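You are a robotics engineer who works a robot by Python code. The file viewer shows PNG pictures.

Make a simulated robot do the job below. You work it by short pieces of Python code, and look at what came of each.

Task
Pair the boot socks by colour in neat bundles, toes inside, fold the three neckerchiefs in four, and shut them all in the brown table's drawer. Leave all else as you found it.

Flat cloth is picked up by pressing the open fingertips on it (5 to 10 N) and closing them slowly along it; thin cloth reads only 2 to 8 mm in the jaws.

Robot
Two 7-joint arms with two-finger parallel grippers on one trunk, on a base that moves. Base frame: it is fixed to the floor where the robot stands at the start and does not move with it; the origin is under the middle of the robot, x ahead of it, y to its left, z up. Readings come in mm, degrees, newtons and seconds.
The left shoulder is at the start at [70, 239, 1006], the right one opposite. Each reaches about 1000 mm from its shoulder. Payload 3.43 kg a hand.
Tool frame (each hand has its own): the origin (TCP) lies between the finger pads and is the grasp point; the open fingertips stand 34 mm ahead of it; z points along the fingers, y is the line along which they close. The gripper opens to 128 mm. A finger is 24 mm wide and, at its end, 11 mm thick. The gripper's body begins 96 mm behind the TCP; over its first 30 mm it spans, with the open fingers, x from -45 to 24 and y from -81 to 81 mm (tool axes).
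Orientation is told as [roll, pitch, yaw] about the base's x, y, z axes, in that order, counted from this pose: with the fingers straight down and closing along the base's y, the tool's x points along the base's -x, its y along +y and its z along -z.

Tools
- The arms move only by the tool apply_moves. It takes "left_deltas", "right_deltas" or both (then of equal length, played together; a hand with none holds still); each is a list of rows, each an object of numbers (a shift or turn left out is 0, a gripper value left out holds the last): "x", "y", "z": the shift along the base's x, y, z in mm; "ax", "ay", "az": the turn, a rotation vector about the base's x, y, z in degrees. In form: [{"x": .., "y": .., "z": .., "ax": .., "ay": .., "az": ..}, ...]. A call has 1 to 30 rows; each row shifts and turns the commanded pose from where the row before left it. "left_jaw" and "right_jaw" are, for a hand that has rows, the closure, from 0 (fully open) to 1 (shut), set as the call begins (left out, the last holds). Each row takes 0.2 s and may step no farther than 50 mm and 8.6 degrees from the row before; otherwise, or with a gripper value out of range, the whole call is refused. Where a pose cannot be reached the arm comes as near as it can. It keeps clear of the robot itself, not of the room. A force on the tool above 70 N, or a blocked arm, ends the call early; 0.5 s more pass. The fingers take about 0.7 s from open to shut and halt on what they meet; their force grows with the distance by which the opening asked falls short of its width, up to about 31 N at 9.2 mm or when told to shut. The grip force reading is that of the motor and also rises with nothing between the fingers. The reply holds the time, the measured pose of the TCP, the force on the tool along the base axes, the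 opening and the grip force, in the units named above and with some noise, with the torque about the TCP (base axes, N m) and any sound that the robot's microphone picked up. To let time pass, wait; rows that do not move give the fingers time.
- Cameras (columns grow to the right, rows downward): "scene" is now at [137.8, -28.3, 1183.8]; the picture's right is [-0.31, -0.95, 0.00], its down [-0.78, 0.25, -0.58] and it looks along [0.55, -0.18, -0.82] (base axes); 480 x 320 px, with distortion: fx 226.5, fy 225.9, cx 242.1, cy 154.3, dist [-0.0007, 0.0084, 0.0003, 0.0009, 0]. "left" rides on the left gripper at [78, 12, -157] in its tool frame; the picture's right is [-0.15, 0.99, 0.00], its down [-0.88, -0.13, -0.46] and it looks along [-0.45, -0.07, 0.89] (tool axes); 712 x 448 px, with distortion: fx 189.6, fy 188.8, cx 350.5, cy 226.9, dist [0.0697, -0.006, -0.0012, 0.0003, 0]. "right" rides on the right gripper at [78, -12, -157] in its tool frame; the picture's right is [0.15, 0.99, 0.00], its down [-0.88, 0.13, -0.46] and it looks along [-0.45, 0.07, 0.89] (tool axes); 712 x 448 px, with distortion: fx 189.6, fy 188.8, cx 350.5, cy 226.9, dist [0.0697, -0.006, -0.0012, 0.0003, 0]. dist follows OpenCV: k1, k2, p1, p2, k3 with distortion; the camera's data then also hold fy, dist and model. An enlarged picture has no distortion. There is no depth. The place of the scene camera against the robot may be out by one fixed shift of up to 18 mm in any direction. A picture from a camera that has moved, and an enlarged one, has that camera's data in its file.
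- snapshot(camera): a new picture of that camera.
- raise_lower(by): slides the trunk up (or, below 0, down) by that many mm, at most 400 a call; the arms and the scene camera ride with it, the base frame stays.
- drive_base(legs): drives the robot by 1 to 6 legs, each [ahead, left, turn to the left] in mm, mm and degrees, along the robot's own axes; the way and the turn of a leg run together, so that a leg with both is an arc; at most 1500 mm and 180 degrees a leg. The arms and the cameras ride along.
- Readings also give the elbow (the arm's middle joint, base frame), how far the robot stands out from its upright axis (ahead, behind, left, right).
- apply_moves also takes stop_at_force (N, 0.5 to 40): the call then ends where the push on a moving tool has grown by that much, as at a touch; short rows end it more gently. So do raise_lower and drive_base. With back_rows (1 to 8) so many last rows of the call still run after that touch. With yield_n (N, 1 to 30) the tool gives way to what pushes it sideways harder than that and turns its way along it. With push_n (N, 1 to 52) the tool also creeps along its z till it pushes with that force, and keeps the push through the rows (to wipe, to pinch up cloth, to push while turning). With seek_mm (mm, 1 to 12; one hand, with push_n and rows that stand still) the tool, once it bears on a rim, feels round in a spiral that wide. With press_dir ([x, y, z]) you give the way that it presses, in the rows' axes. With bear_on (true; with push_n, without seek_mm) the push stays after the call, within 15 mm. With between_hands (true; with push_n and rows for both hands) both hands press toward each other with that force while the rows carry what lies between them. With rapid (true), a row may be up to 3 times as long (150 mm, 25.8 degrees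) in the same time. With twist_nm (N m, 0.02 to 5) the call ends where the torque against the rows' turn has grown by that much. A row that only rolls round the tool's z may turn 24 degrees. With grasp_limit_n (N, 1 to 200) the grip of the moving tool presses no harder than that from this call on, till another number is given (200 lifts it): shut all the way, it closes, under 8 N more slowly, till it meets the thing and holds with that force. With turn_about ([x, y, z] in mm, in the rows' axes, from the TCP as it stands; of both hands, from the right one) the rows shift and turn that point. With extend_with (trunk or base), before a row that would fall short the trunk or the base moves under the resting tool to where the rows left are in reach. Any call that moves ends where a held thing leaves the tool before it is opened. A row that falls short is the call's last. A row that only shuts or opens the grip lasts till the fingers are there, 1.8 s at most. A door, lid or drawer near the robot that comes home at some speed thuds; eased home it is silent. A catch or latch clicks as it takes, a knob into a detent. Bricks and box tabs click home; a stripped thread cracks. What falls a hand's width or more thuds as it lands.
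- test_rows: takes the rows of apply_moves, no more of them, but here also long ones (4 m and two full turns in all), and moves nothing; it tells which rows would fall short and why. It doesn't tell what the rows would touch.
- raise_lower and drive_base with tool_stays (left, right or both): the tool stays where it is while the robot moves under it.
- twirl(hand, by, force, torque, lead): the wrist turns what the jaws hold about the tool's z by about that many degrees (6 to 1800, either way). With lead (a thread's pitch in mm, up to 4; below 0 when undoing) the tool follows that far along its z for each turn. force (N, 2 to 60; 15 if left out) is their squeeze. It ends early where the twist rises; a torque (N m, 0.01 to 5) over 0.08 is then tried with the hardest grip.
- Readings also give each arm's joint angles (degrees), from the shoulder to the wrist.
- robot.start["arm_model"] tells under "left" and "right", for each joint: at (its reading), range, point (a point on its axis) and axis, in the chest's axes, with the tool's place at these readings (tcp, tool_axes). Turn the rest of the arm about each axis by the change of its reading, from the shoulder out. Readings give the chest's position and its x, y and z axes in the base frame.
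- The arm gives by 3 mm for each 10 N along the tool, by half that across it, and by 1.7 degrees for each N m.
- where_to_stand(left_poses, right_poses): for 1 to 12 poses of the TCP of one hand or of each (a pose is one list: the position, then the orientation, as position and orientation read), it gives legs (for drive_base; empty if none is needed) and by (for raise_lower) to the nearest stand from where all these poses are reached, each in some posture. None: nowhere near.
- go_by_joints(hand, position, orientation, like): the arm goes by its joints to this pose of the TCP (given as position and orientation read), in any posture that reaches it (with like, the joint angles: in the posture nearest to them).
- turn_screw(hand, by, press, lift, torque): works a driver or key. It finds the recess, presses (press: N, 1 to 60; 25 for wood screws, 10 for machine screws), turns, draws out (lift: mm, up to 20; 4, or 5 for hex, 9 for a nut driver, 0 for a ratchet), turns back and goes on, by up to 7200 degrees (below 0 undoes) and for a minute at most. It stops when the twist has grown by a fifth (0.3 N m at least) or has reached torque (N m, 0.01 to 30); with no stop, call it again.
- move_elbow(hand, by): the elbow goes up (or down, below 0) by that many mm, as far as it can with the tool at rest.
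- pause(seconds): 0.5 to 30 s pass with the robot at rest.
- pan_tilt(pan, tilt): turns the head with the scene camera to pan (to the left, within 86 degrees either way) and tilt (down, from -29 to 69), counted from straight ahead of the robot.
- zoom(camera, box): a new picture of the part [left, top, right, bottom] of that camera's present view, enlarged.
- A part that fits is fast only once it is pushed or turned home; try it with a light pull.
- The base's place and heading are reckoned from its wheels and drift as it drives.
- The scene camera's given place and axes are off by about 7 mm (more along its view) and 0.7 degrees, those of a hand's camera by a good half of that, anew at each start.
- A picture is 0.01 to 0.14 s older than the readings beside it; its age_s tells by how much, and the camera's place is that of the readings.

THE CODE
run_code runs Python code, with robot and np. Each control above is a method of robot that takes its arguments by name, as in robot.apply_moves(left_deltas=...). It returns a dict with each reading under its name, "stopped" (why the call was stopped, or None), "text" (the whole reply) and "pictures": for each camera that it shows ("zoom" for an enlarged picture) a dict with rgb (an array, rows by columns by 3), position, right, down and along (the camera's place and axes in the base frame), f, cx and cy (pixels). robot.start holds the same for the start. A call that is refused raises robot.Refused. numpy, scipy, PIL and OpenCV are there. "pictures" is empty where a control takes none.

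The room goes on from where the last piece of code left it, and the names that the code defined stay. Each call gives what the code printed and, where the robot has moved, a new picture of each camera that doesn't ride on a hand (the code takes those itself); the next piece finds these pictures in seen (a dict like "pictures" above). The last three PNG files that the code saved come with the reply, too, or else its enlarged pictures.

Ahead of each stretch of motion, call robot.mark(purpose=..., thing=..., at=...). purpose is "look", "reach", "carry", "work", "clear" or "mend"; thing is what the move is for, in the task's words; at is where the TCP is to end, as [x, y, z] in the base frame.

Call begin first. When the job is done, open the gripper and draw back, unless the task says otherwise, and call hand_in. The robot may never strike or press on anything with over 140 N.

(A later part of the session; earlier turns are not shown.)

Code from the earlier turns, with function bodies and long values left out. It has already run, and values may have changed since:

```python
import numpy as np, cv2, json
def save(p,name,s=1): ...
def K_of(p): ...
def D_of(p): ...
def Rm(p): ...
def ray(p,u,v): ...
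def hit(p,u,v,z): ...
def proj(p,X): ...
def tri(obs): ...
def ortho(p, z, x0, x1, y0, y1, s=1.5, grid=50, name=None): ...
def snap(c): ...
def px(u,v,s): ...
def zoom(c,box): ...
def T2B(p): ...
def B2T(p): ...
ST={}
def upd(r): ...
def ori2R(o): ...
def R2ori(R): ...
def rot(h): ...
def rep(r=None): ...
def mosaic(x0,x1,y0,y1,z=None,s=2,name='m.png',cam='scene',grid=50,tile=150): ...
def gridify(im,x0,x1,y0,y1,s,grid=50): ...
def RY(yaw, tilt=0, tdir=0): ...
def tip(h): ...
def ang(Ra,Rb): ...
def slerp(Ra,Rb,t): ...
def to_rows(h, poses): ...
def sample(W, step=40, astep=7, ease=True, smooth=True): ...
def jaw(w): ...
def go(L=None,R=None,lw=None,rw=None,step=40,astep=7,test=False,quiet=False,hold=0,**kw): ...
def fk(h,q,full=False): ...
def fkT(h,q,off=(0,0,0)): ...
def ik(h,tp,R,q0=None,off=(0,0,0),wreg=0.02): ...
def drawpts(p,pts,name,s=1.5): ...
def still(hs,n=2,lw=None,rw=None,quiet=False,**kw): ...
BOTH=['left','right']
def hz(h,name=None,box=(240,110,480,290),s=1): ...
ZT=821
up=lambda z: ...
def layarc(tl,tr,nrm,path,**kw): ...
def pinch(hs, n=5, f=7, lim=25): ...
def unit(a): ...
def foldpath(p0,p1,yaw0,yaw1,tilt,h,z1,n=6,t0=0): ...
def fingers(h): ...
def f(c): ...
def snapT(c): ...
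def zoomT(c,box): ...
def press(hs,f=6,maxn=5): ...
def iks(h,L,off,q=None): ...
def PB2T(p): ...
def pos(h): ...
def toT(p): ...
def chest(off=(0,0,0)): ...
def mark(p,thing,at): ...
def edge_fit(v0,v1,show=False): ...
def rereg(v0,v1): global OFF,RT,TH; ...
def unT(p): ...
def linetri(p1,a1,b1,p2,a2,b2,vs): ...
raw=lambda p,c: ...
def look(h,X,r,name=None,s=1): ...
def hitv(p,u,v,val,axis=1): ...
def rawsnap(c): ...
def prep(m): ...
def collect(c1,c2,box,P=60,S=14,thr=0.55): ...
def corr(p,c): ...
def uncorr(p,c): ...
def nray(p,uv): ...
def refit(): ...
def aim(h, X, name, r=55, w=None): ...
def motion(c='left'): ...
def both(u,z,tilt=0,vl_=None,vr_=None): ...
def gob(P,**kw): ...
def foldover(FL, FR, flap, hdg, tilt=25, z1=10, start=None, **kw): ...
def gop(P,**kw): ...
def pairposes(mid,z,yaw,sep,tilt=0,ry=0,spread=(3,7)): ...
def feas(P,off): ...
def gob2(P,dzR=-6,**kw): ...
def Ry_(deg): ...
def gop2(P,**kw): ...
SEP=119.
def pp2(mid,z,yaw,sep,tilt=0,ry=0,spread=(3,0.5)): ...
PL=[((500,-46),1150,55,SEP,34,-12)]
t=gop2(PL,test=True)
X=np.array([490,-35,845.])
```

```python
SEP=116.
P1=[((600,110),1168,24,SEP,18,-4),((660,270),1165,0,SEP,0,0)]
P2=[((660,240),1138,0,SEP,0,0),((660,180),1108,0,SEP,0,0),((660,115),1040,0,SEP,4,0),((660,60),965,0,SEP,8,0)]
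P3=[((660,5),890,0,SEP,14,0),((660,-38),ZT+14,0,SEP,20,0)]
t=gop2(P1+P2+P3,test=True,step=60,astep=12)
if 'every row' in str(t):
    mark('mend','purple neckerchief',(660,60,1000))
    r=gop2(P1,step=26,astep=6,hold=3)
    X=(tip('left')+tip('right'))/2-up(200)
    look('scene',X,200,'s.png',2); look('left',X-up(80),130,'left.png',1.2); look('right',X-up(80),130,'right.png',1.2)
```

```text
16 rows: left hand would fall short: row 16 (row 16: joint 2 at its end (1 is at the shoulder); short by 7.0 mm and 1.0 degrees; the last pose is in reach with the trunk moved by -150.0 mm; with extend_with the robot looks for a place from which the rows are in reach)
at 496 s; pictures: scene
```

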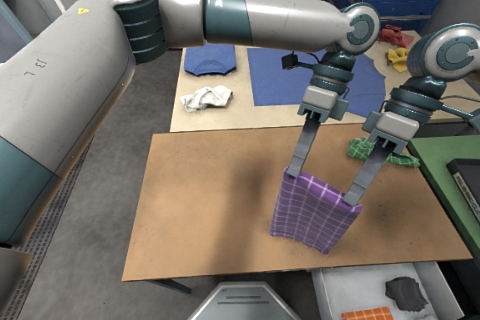

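```python
P1=[((600,120),1168,24,SEP,18,-4),((660,300),1165,0,SEP,0,0)]
P2=[((660,270),1138,0,SEP,0,0),((660,210),1108,0,SEP,0,0),((660,145),1040,0,SEP,4,0),((660,90),965,0,SEP,8,0)]
P3=[((660,35),890,0,SEP,12,0),((660,-8),ZT+14,0,SEP,16,0)]
t=gop2(P1+P2+P3,test=True,step=60,astep=12)
if 'every row' in str(t):
    mark('mend','purple neckerchief',(660,90,1000))
    r=gop2(P1,step=26,astep=6,hold=3)
    X=(tip('left')+tip('right'))/2-up(200)
    look('scene',X,200,'s.png',2); look('left',X-up(80),130,'left.png',1.2); look('right',X-up(80),130,'right.png',1.2)
```

```text
16 rows: every row is in reach
  > left joints allow a turn about the tool's z of: [60.0, -170.0]
  > right joints allow a turn about the tool's z of: [90.0, -90.0]
left [ 720.1  300.7 1198.6] [  0.2  -3.1 179.9] F [ 0.1 -0.6  0. ] w 1.8 g 31.1 q [97, 42, -90, 111, 99, -93, -108] elb [ 590.  610. 1422.]
right [ 601.4  299.5 1198.9] [-0.2 -0.3  0.2] F [-0.1 -0.2  0.3] w 1.8 g 30.9 q [117, -12, -108, 97, -64, 66, -85] elb [ 594.  -13. 1563.]
t 501.1 chest [ 165.  132. 1383.] base [111.9, 170.5, 14.4]
at 502 s; pictures: scene, s.png, left.png, right.png
```

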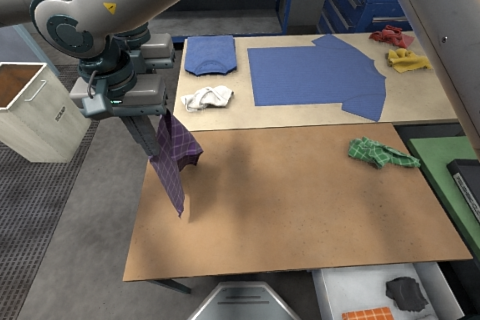

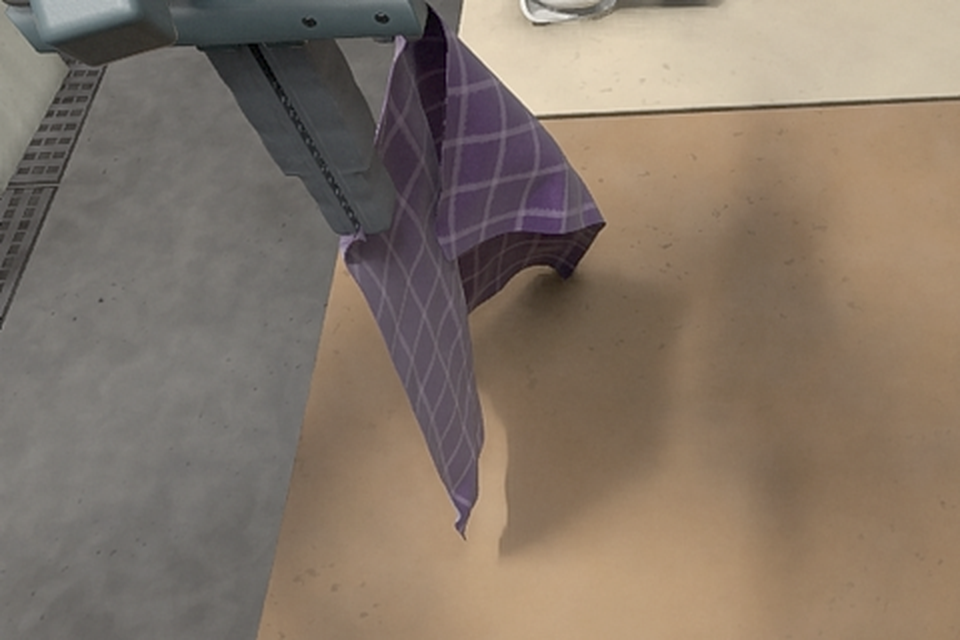

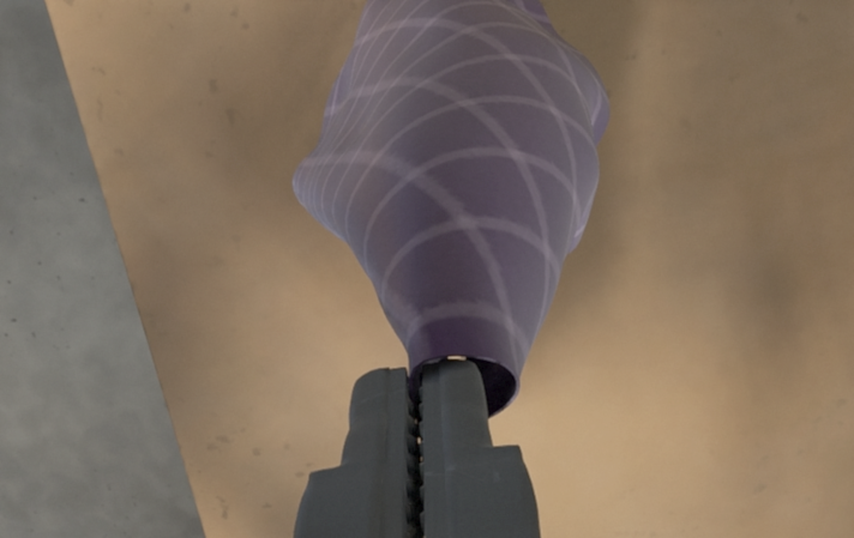

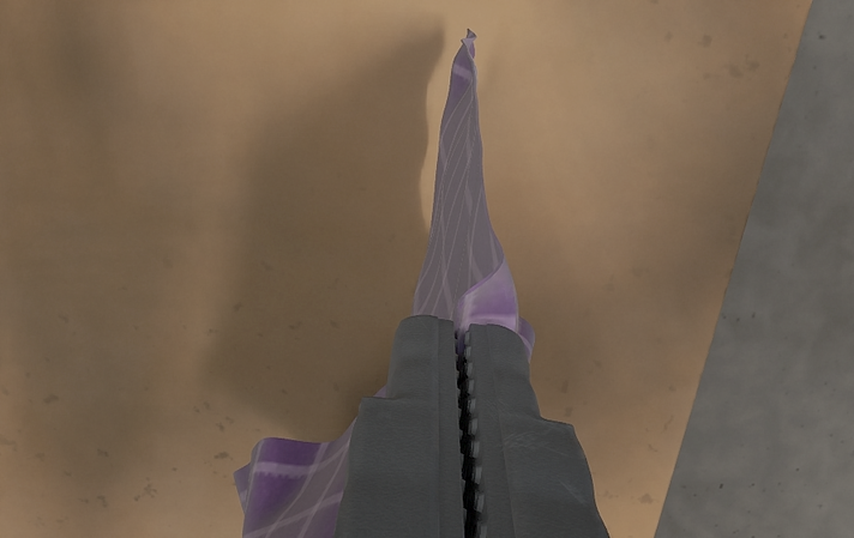

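```python
Lp=[((735,345,1195),RY(-170,5,-90)),((715,400,1130),RY(-130,28,-90)),((670,400,1030),RY(-92,55,-90))]
Rp=[((610,260,1225),RY(8,0,0)),((640,160,1285),RY(35,0,0)),((665,70,1285),RY(55,0,0))]
t=go(L=Lp,R=Rp,test=True)
if 'every row' in str(t):
    mark('mend','purple neckerchief',(665,70,1319))
    r=go(L=Lp,R=Rp,lw=30,step=28,astep=6.5)
    robot.pause(seconds=2)
    X=tip('right')-up(280)
    look('scene',X,200,'s.png',2); look('right',X,170,'right.png',1.4); save(snapT('left'),'left.png',1.5)
```

```text
16 rows: every row is in reach
  > left joints allow a turn about the tool's z of: [80.0, -280.0]
  > right joints allow a turn about the tool's z of: [360.0, -20.0]
left [ 670.3  428.1 1049.9] [  2.7 -55.  -93.4] F [ 1.3 -5.   3.6] w 29.5 g 0.1 q [64, 75, -89, 103, 140, -51, -93] elb [ 389.  763. 1321.]
right [ 665.2   70.4 1318.9] [-0.  -0.1 54.7] F [-0.8  0.2  0.7] w 1.8 g 30.8 q [117, 22, -97, 108, -65, 86, -154] elb [ 577. -258. 1566.]
t 507.8 chest [ 164.  132. 1383.] base [111.9, 170.5, 14.4]
at 511 s; pictures: scene, s.png, right.png, left.png
```

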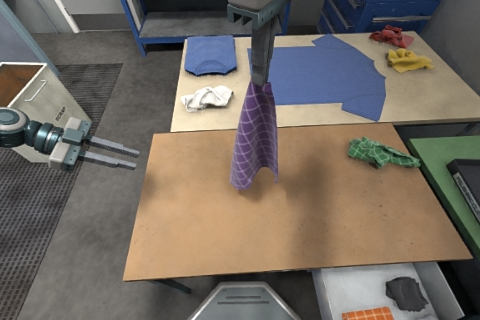

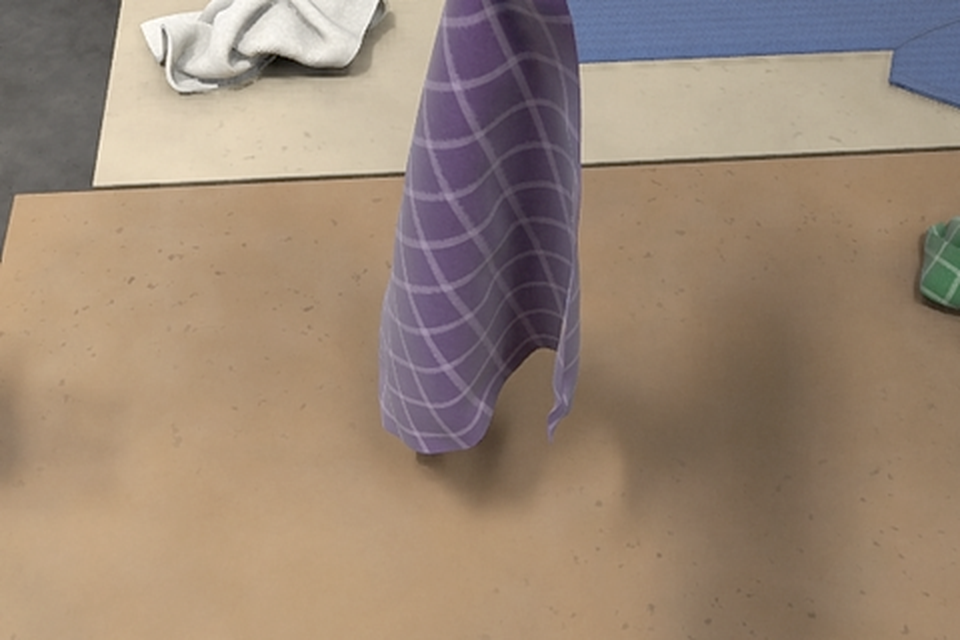

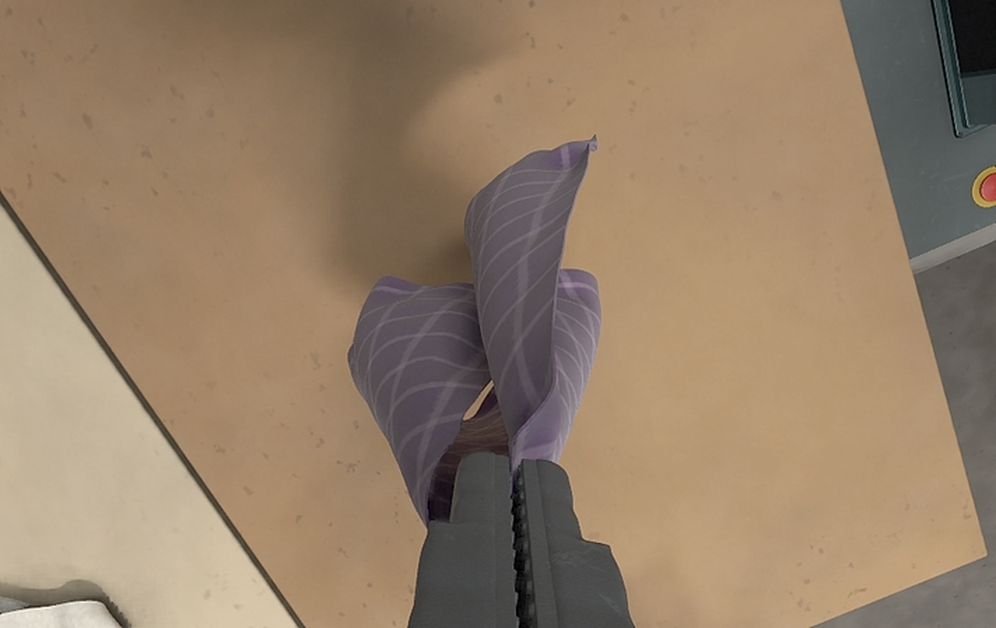

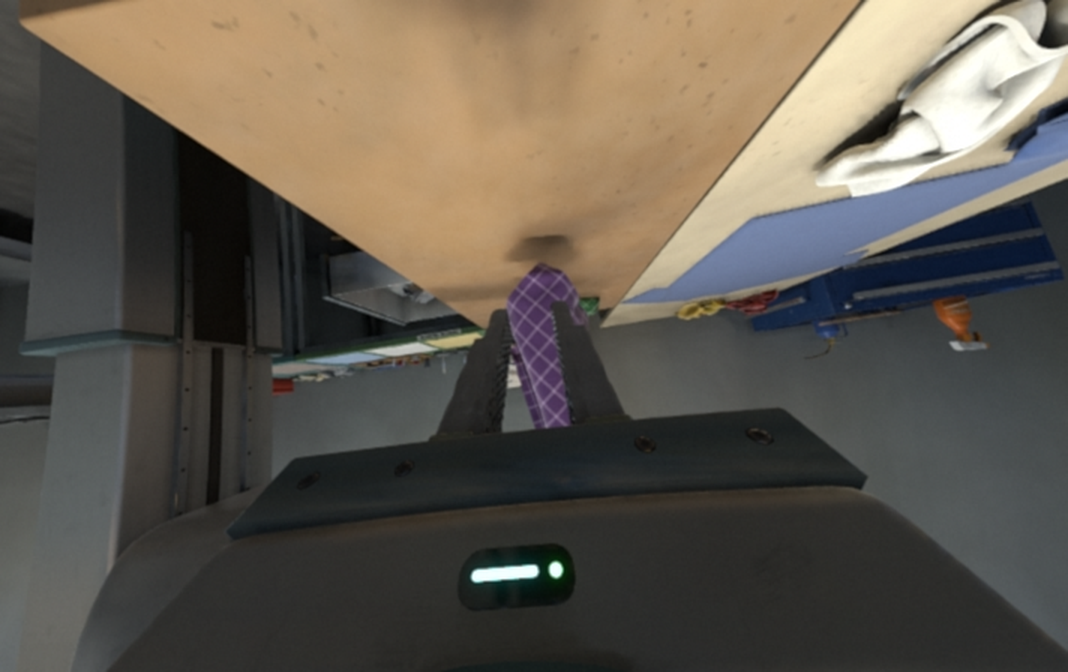

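```python
X=tip('right')+np.array([-50,-30,-300.])
ps=look('scene',X,70,'s.png',2); pr=look('right',X,70,'right.png',1.4)
print(tip('right'))
```

```text
[ 665.25941218   70.47624038 1284.90005178]
at 515 s; pictures: s.png, right.png
```

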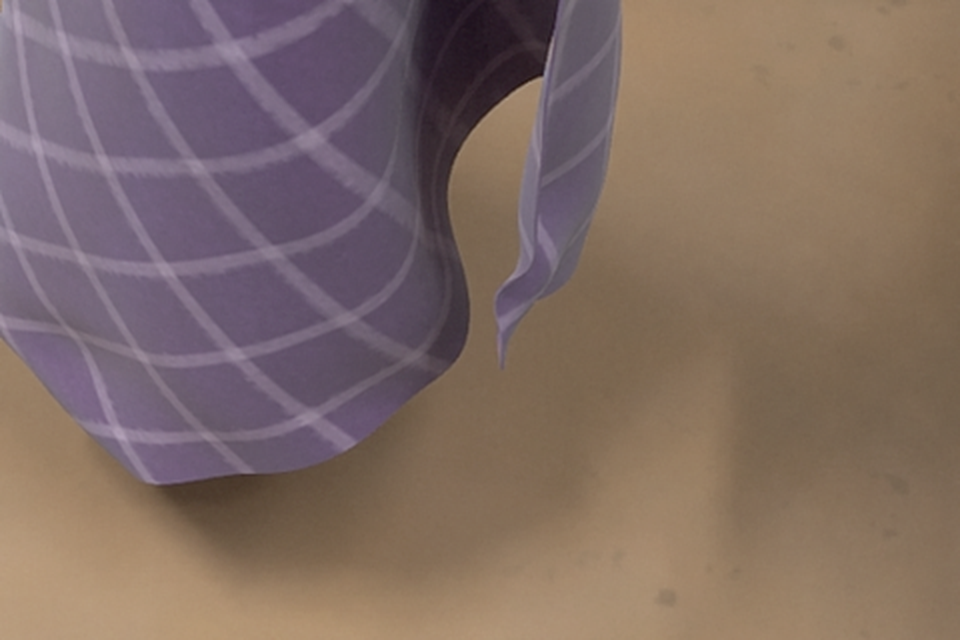

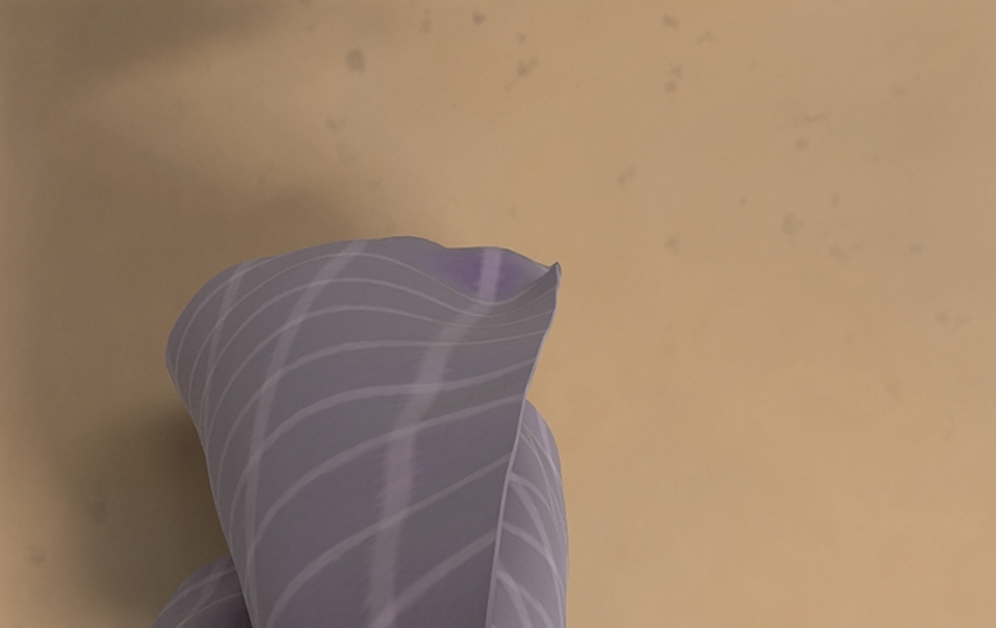

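```python
A=tri([(ps,502/2,368/2),(pr,557/1.4,263/1.4)]); print(A); A=A[0]
T0=tip('right'); a=np.radians(-66); Rz_=np.array([[np.cos(a),-np.sin(a),0],[np.sin(a),np.cos(a),0],[0,0,1]])
T1=np.array([690,70,1248.]); Ap=T1+Rz_@(A-T0); print(Ap)
hd=-82; Rg=RY(hd,65,hd)
pre=Ap-Rg[:,2]*90
Rp=[(T0*0.5+T1*0.5+up(12),RY(15,0,0)),(T1+up(22),RY(-11,0,0)),(T1,RY(-11,0,0))]
Lp=[(tip('left')*0.5+pre*0.5+up(5),slerp(rot('left'),Rg,0.6)),(pre-Rg[:,2]*20,Rg),(pre,Rg)]
t=go(L=Lp,R=Rp,test=True); print(pre)
if 'every row' in str(t):
    mark('reach','purple neckerchief',pre-Rg[:,2]*34)
    r=go(L=Lp,R=Rp,step=25,astep=5)
    robot.pause(seconds=3)
    ps=look('scene',Ap,90,'s.png',2); pl=look('left',Ap,70,'left.png',1.4); pr=look('right',Ap,90,'right.png',1.4)
```

```text
(array([601.76628719,  38.36610445, 987.81594979]), [1.9327100040256844, 1.9327100040257505])
[634.84095065 114.94348703 950.915898  ]
11 rows: every row is in reach
[623.48892079 195.71737661 988.95154156]
  > left joints allow a turn about the tool's z of: [110.0, -280.0]
  > right joints allow a turn about the tool's z of: [300.0, -80.0]
left [ 618.8  226.3 1003.3] [ -0.4 -65.1 -81.7] F [ 2.2 -5.3  3. ] w 29.5 g 0.0 q [58, 61, -99, 119, 133, -11, -82] elb [ 456.  714. 1253.]
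right [ 689.3   69.8 1281.9] [ -0.1   0.  -10.7] F [-0.1 -0.7  0.6] w 1.8 g 30.6 q [121, 19, -109, 106, -64, 76, -94] elb [ 572. -242. 1587.]
t 521.0 chest [ 164.  131. 1383.] base [111.9, 170.5, 14.4]
at 525 s; pictures: scene, s.png, left.png, right.png
```

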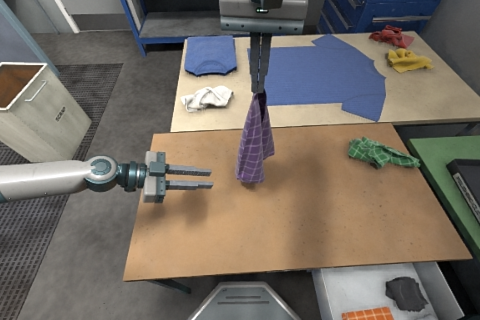

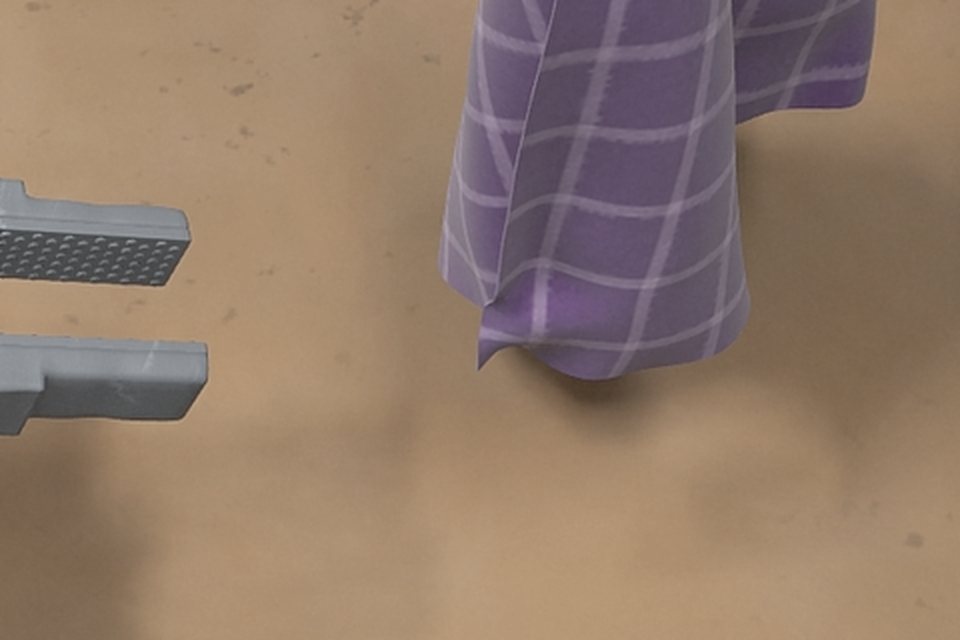

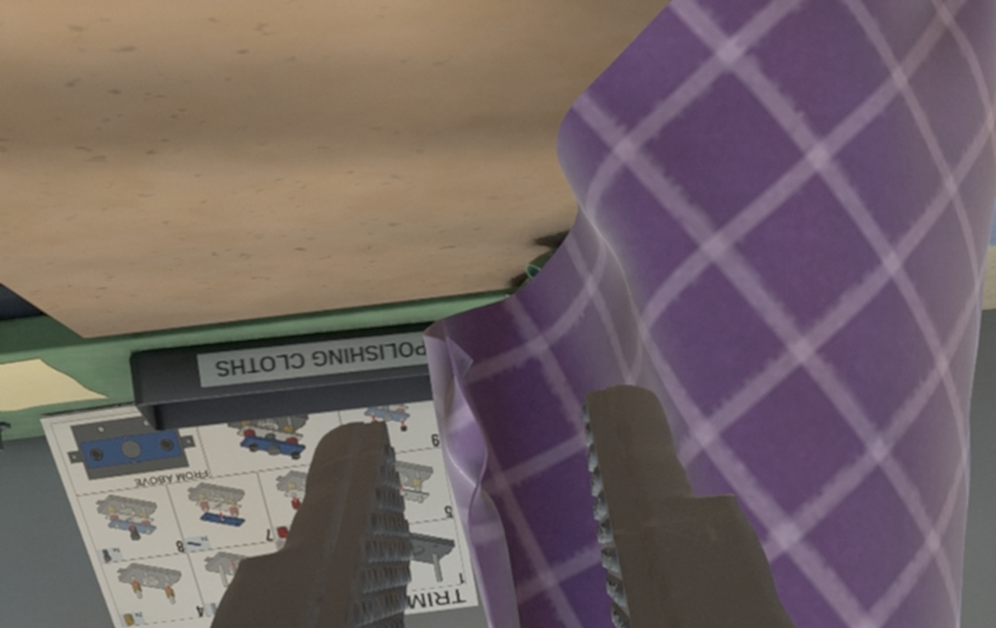

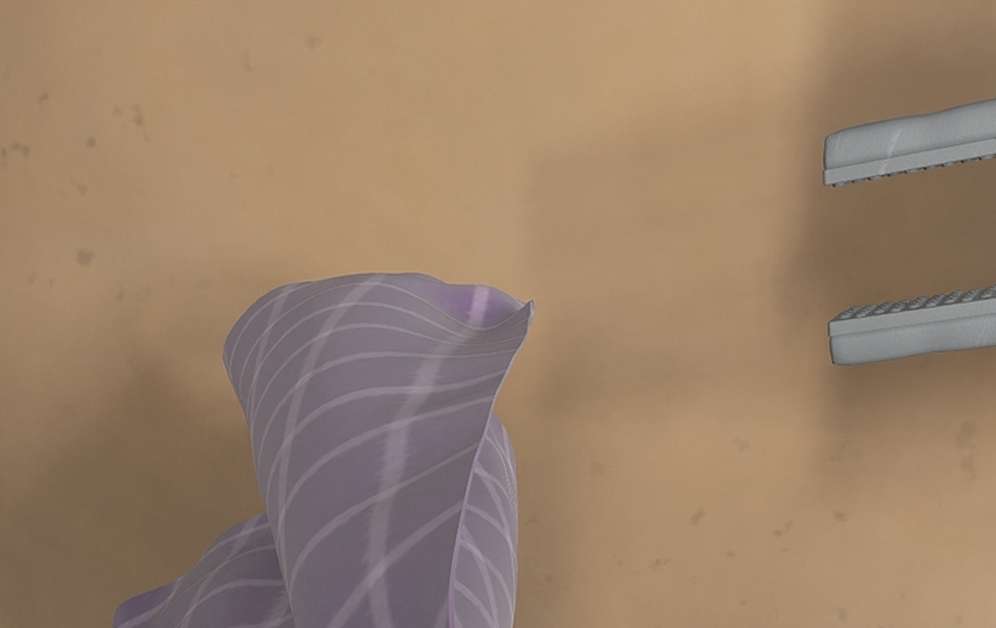

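```python
print('tip',tri([(ps,478/2,372/2),(pl,450/1.4,345/1.4)]),tri([(ps,478/2,372/2),(pl,426/1.4,333/1.4)]),tri([(ps,478/2,372/2),(pr,533/1.4,301/1.4)]))
print('low1',tri([(ps,536/2,352/2),(pr,480/1.4,287/1.4)]))
print('low2',tri([(ps,620/2,376/2),(pr,378/1.4,274/1.4)]))
print('up',tri([(ps,503/2,270/2),(pr,521/1.4,345/1.4)]),tri([(ps,503/2,270/2),(pl,484/1.4,490/1.4)]))
print(tip('right'))
```

```text
tip (array([620.31308753, 118.4765583 , 955.59658821]), [2.293000484375546, 2.293000484375741]) (array([618.00568983, 118.50125697, 953.73641011]), [0.6123445473549579, 0.6123445473546658]) (array([633.02450773, 121.37615685, 928.05333005]), [3.3167257467205107, 3.3167257467205187])
low1 (array([628.18027723, 104.62846477, 947.12585429]), [2.937644444052217, 2.9376444440522405])
low2 (array([624.6267675 ,  78.41496459, 935.198453  ]), [0.4975031218109885, 0.4975031218109685])
up (array([641.9992063 , 113.52408928, 970.69435559]), [3.521101227381314, 3.5211012273812146]) (array([627.94901807, 110.56002224, 989.71115472]), [1.8235994332615313, 1.823599433261438])
[ 689.29994541   69.76654433 1247.90005178]
at 525 s; pictures: none, as the robot has not moved
```

```python
A=np.array([618,118.5,953.5]); hd=-85; Rg=RY(hd,66,hd)
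upv=np.cross(Rg[:,1],Rg[:,2]); upv*=np.sign(upv[2])
G=A+Rg[:,2]*22+upv*12+np.array([3.5,0,0]); print(G)
mark('reach','purple neckerchief',G-Rg[:,2]*34)
r=go(L=[(G-Rg[:,2]*42,Rg),(G,Rg)],step=18,hold=1)
hz('left','left.png'); look('scene',G,60,'s.png',2); look('right',G,60,'right.png',1.4)
```

```text
[623.67704933  93.61621224 955.51433934]
  > left joints allow a turn about the tool's z of: [120.0, -280.0]
left [621.8 124.3 969.7] [ -0.3 -65.8 -84.8] F [ 2.4 -5.1  2.7] w 29.5 g 0.1 q [61, 45, -107, 114, 127, -3, -75] elb [ 532.  635. 1220.]
right [ 689.6   69.3 1281.8] [ -0.1   0.  -10.6] F [-0.2 -1.   0.6] w 1.8 g 31.2 q [121, 19, -109, 106, -64, 76, -94] elb [ 572. -242. 1588.]
t 526.7 chest [ 164.  131. 1383.] base [111.9, 170.5, 14.4]
at 527 s; pictures: scene, left.png, s.png, right.png
```

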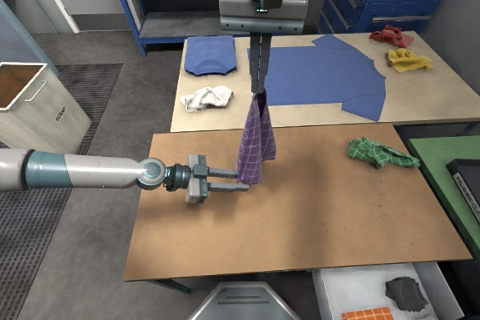

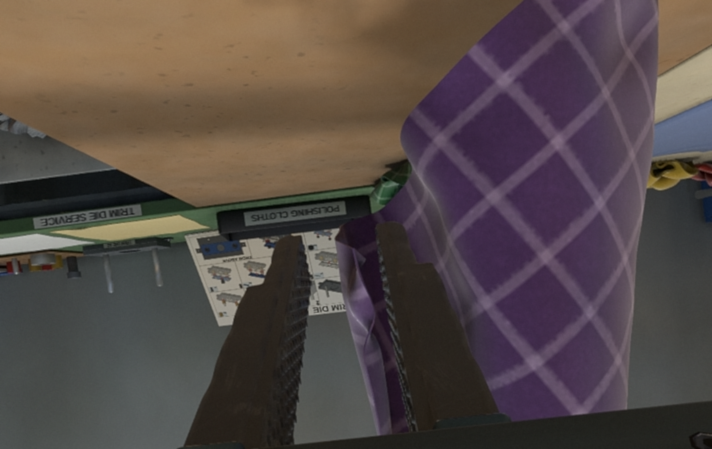

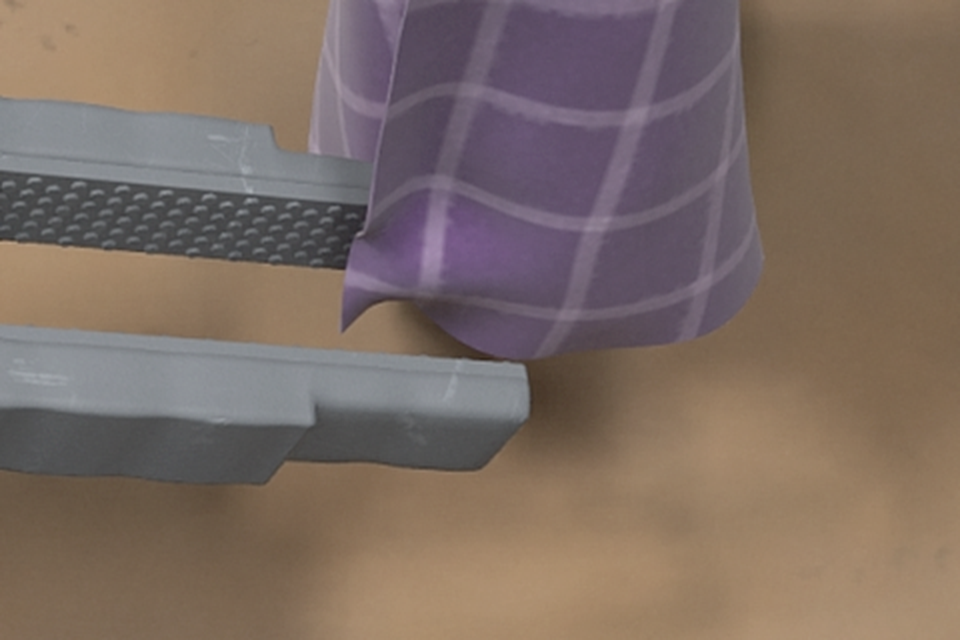

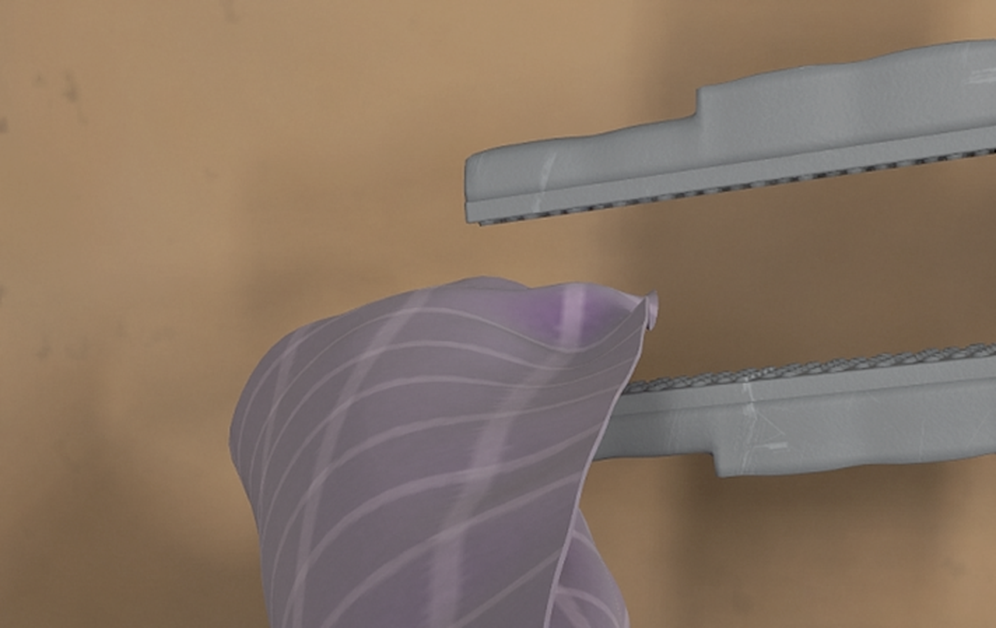

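```python
r=still(['left'],4,lw=0,grasp_limit_n=31)
RL0=RY(-90,10,90); RR0=RY(-90,48,90)
Lp=[((622,200,1045),RY(-88,30,-88)),((610,286,ZT+352),RL0)]
Rp=[((655,25,1222),RY(-55,26,105)),((610,-4,ZT+352),RR0)]
extL=[((800,286,ZT+165),RL0),((860,286,ZT+115),RL0),((720,286,ZT+85),Ry_(28)@RL0),((660,286,ZT+16),Ry_(35)@RL0)]
extR=[((800,-4,ZT+165),RR0),((860,-4,ZT+115),RR0),((720,-4,ZT+85),RY(-40,38,110)),((660,-4,ZT+14),RY(0,20,90))]
t=go(L=Lp+extL,R=Rp+extR,test=True,step=100,astep=18)
if 'every row' in str(t) and ST['left_width']>0.8:
    mark('work','purple neckerchief',(610,140,ZT+380))
    r=go(L=Lp,R=Rp,step=26,astep=6.5,hold=3)
    X=np.array([610,140,1000.])
    look('scene',X,250,'s.png',2.2)
```

```text
> left joints allow a turn about the tool's z of: [120.0, -280.0]
left [621.7 124.3 969.4] [ -0.4 -65.9 -84.6] F [ 2.1 -5.1  2.5] w 1.8 g 30.8 q [61, 45, -107, 114, 127, -3, -75] elb [ 532.  635. 1220.]
right [ 689.6   69.4 1281.8] [ -0.1   0.  -10.7] F [-0.6 -0.8  0.8] w 1.8 g 30.8 q [121, 19, -109, 106, -64, 76, -94] elb [ 572. -242. 1587.]
t 530.2 chest [ 164.  131. 1383.] base [111.9, 170.5, 14.4]
15 rows: every row is in reach
  > left joints allow a turn about the tool's z of: [180.0, -170.0]
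  > right joints allow a turn about the tool's z of: [250.0, -130.0]
left [ 609.3  280.5 1205.7] [  0.   10.1 -90.1] F [ 1.1 -0.2 -0.2] w 1.8 g 31.3 q [105, 37, -97, 130, 101, -94, 5] elb [ 603.  579. 1472.]
right [ 610.2  -28.8 1195.6] [ -0.3  47.8 -90.5] F [-2.8 -0.9 -0.4] w 1.8 g 31.0 q [110, 59, -120, 128, -55, 34, -48] elb [ 435. -477. 1451.]
t 536.0 chest [ 164.  129. 1384.] base [111.9, 170.5, 14.4]
at 536 s; pictures: scene, s.png
```

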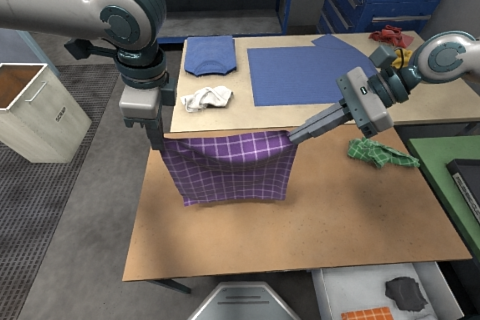

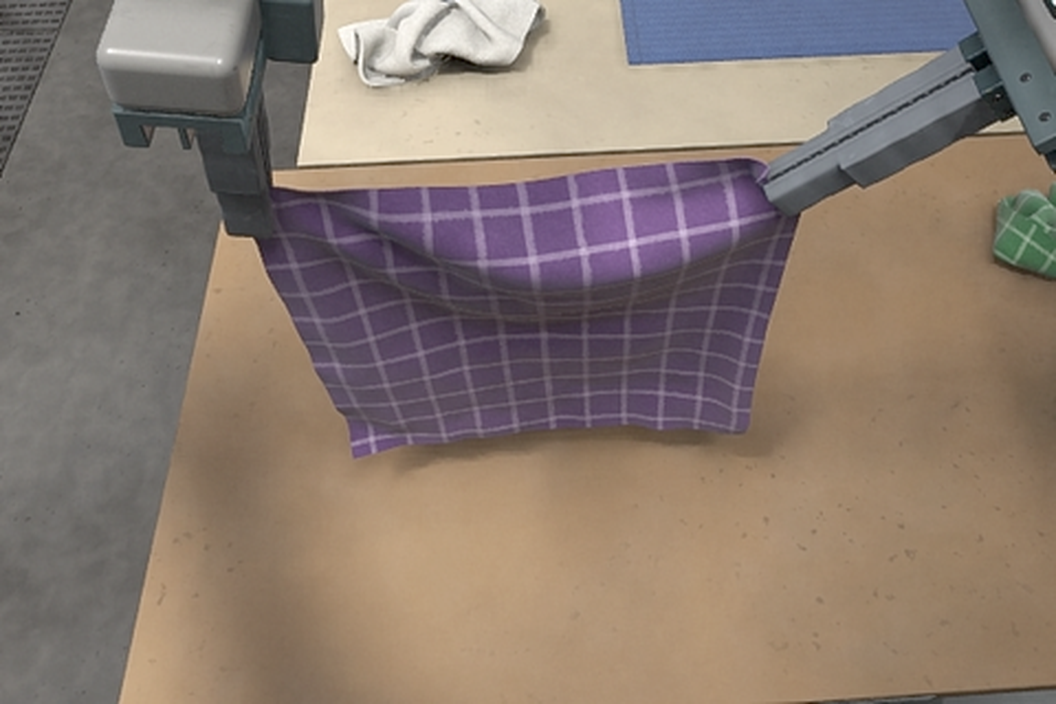

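```python
PP=[(592,334),(600,319),(627,304),(680,278),(730,227),(785,155),(835,110)]
Lp=[(np.array([u,292,ZT+z]),RL0) for u,z in PP]
Rp=[(np.array([u,-8,ZT+z]),RY(-90,52,90)) for u,z in PP]
t=go(L=Lp,R=Rp,test=True,step=22)
if 'every row' in str(t):
    mark('work','purple neckerchief',(835,142,ZT+140))
    r=go(L=Lp,R=Rp,step=22,hold=1)
    mosaic(570,880,-60,340,z=ZT+2,s=2.5,cam='scene',name='s.png',grid=25)
    look('scene',np.array([835,142,905.]),125,'s2.png',2.5)
```

```text
18 rows: every row is in reach
  > left joints allow a turn about the tool's z of: [140.0, -200.0]
  > right joints allow a turn about the tool's z of: [300.0, -80.0]
left [836.1 285.8 965.2] [  0.   10.1 -90.1] F [-0.1 -0.5 -0.8] w 1.8 g 31.5 q [82, 25, -106, 80, 81, -78, -29] elb [ 643.  501. 1321.]
right [834.9 -34.5 951.5] [ -0.1  52.2 -90.1] F [-3.8 -0.4 -0.7] w 1.8 g 30.4 q [71, 34, -101, 64, -34, 51, -96] elb [ 556. -343. 1253.]
t 540.9 chest [ 165.  129. 1383.] base [111.9, 170.5, 14.4]
at 541 s; pictures: scene, s.png, s2.png
```

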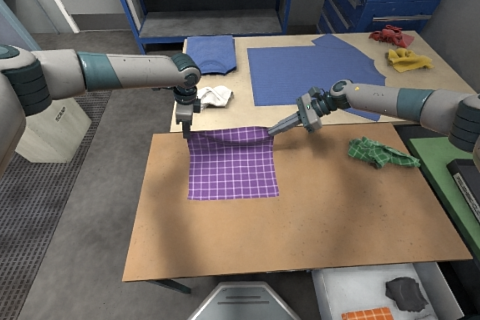

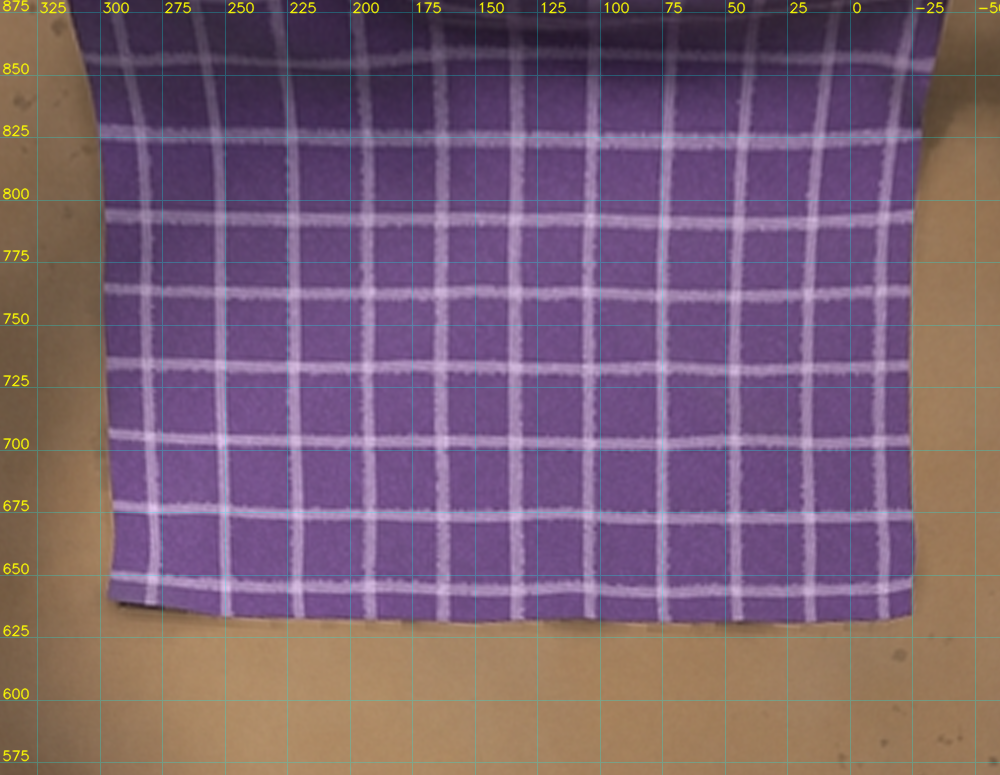

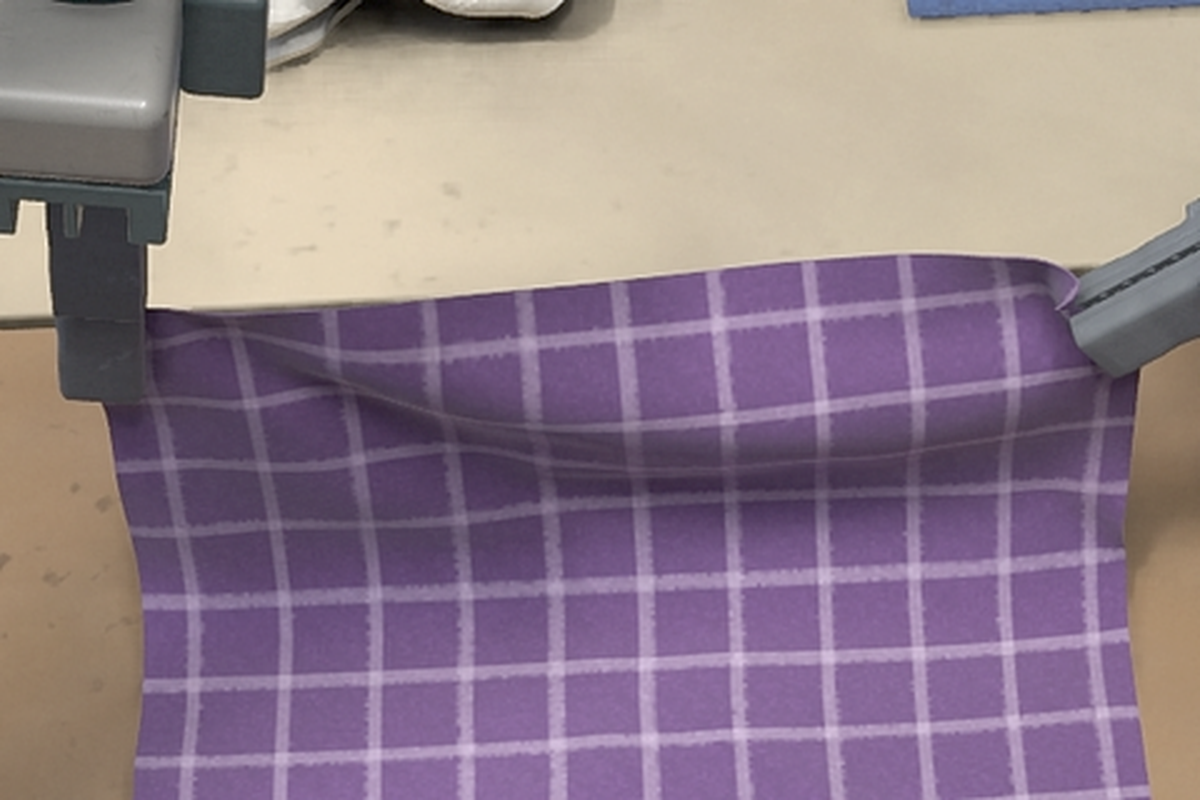

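```python
Lp=[(np.array([u,292,ZT+z]),Ry_(t)@RL0) for u,z,t in [(800,101,6),(752,94,18),(720,75,28)]]
Rp=[(np.array([u,-9,ZT+z]),R_) for u,z,R_ in [(798,106,RY(-82,50,92)),(748,100,RY(-62,44,100)),(715,80,RY(-40,38,102))]]
t=go(L=Lp,R=Rp,test=True,step=18)
if 'every row' in str(t):
    r=go(L=Lp,R=Rp,step=18)
    mosaic(590,900,-60,340,z=ZT+2,s=2.5,cam='scene',name='s.png',grid=25)
    mosaic(600,860,130,330,z=ZT+10,s=3,cam='left',name='left.png',grid=25); hz('right','right.png',box=(200,60,500,290))
```

```text
10 rows: every row is in reach
  > left joints allow a turn about the tool's z of: [210.0, -250.0]
  > right joints allow a turn about the tool's z of: [320.0, -60.0]
left [703.8 286.3 925.7] [ 28.3   8.7 -85.3] F [ 0.2 -0.1 -0.4] w 1.8 g 31.0 q [75, 33, -116, 120, 34, -84, 18] elb [ 610.  555. 1273.]
right [719.6 -29.4 928. ] [ 25.7  29.2 -33.2] F [-2.3 -0.7  0. ] w 1.8 g 30.8 q [75, 40, -109, 89, -59, 44, -116] elb [ 538. -379. 1282.]
t 543.4 chest [ 164.  130. 1383.] base [111.9, 170.5, 14.4]
at 544 s; pictures: scene, s.png, left.png, right.png
```

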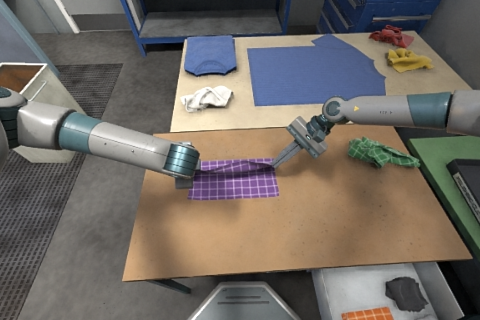

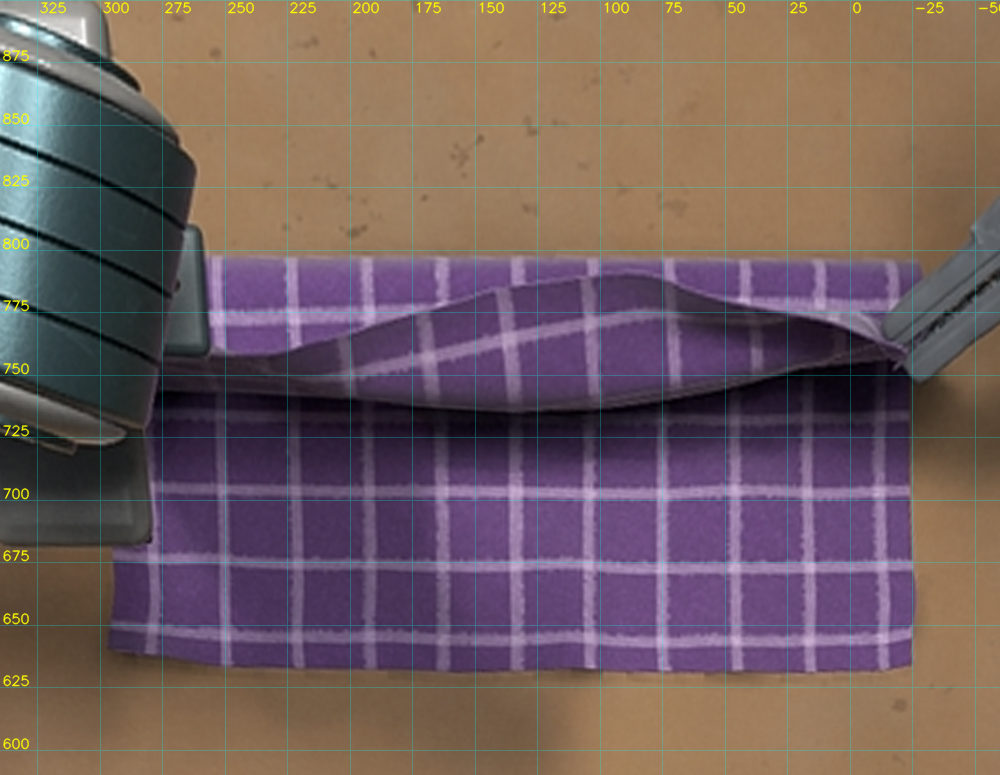

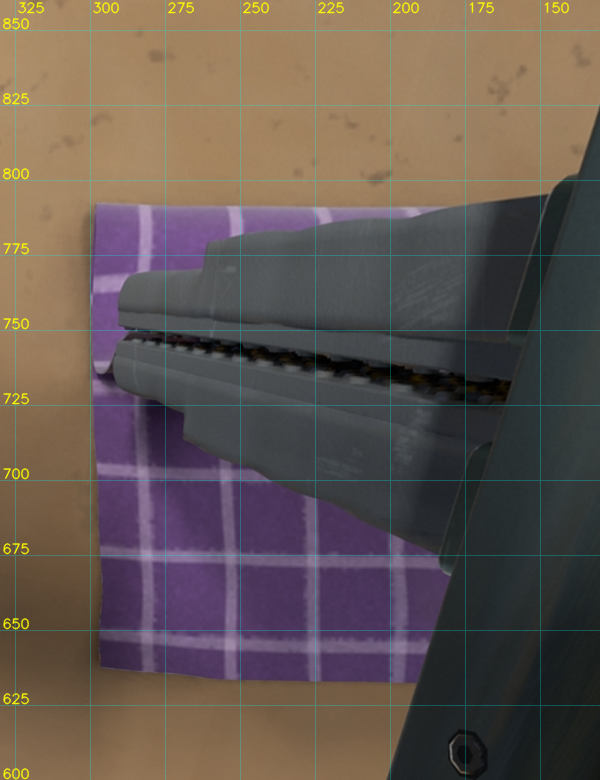

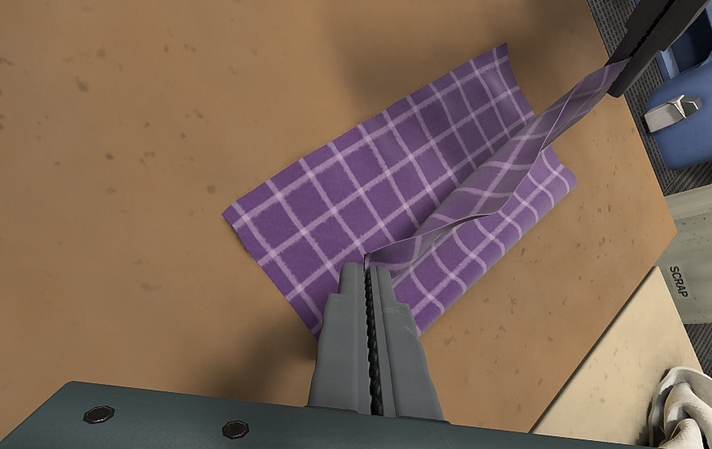

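```python
Lp=[(np.array([u,292,ZT+z]),Ry_(t)@RL0) for u,z,t in [(686,52,36),(662,21,40)]]
Rp=[(np.array([u,-11,ZT+z]),R_) for u,z,R_ in [(680,54,RY(-18,30,95)),(654,16,RY(0,24,80))]]
t=go(L=Lp,R=Rp,test=True,step=16)
if 'every row' in str(t):
    r=go(L=Lp,R=Rp,step=16,hold=1)
    mosaic(590,850,-60,340,z=ZT+4,s=2.5,cam='scene',name='s.png',grid=25)
    hz('left','left.png'); hz('right','right.png',box=(200,60,500,290))
```

```text
8 rows: every row is in reach
  > left joints allow a turn about the tool's z of: [220.0, -250.0]
  > right joints allow a turn about the tool's z of: [300.0, -100.0]
left [640.6 286.  867.5] [ 40.6   7.5 -83.4] F [ 1.5 -0.9 -0.6] w 1.8 g 30.6 q [63, 29, -124, 122, 10, -96, 31] elb [ 586.  535. 1193.]
right [651.2 -24.6 868.2] [23.7 -4.3 -0.7] F [-1.7 -0.3  0.2] w 1.8 g 31.0 q [77, 39, -123, 108, -115, 32, -104] elb [ 544. -374. 1287.]
t 546.1 chest [ 164.  129. 1382.] base [111.9, 170.5, 14.4]
at 546 s; pictures: scene, s.png, left.png, right.png
```

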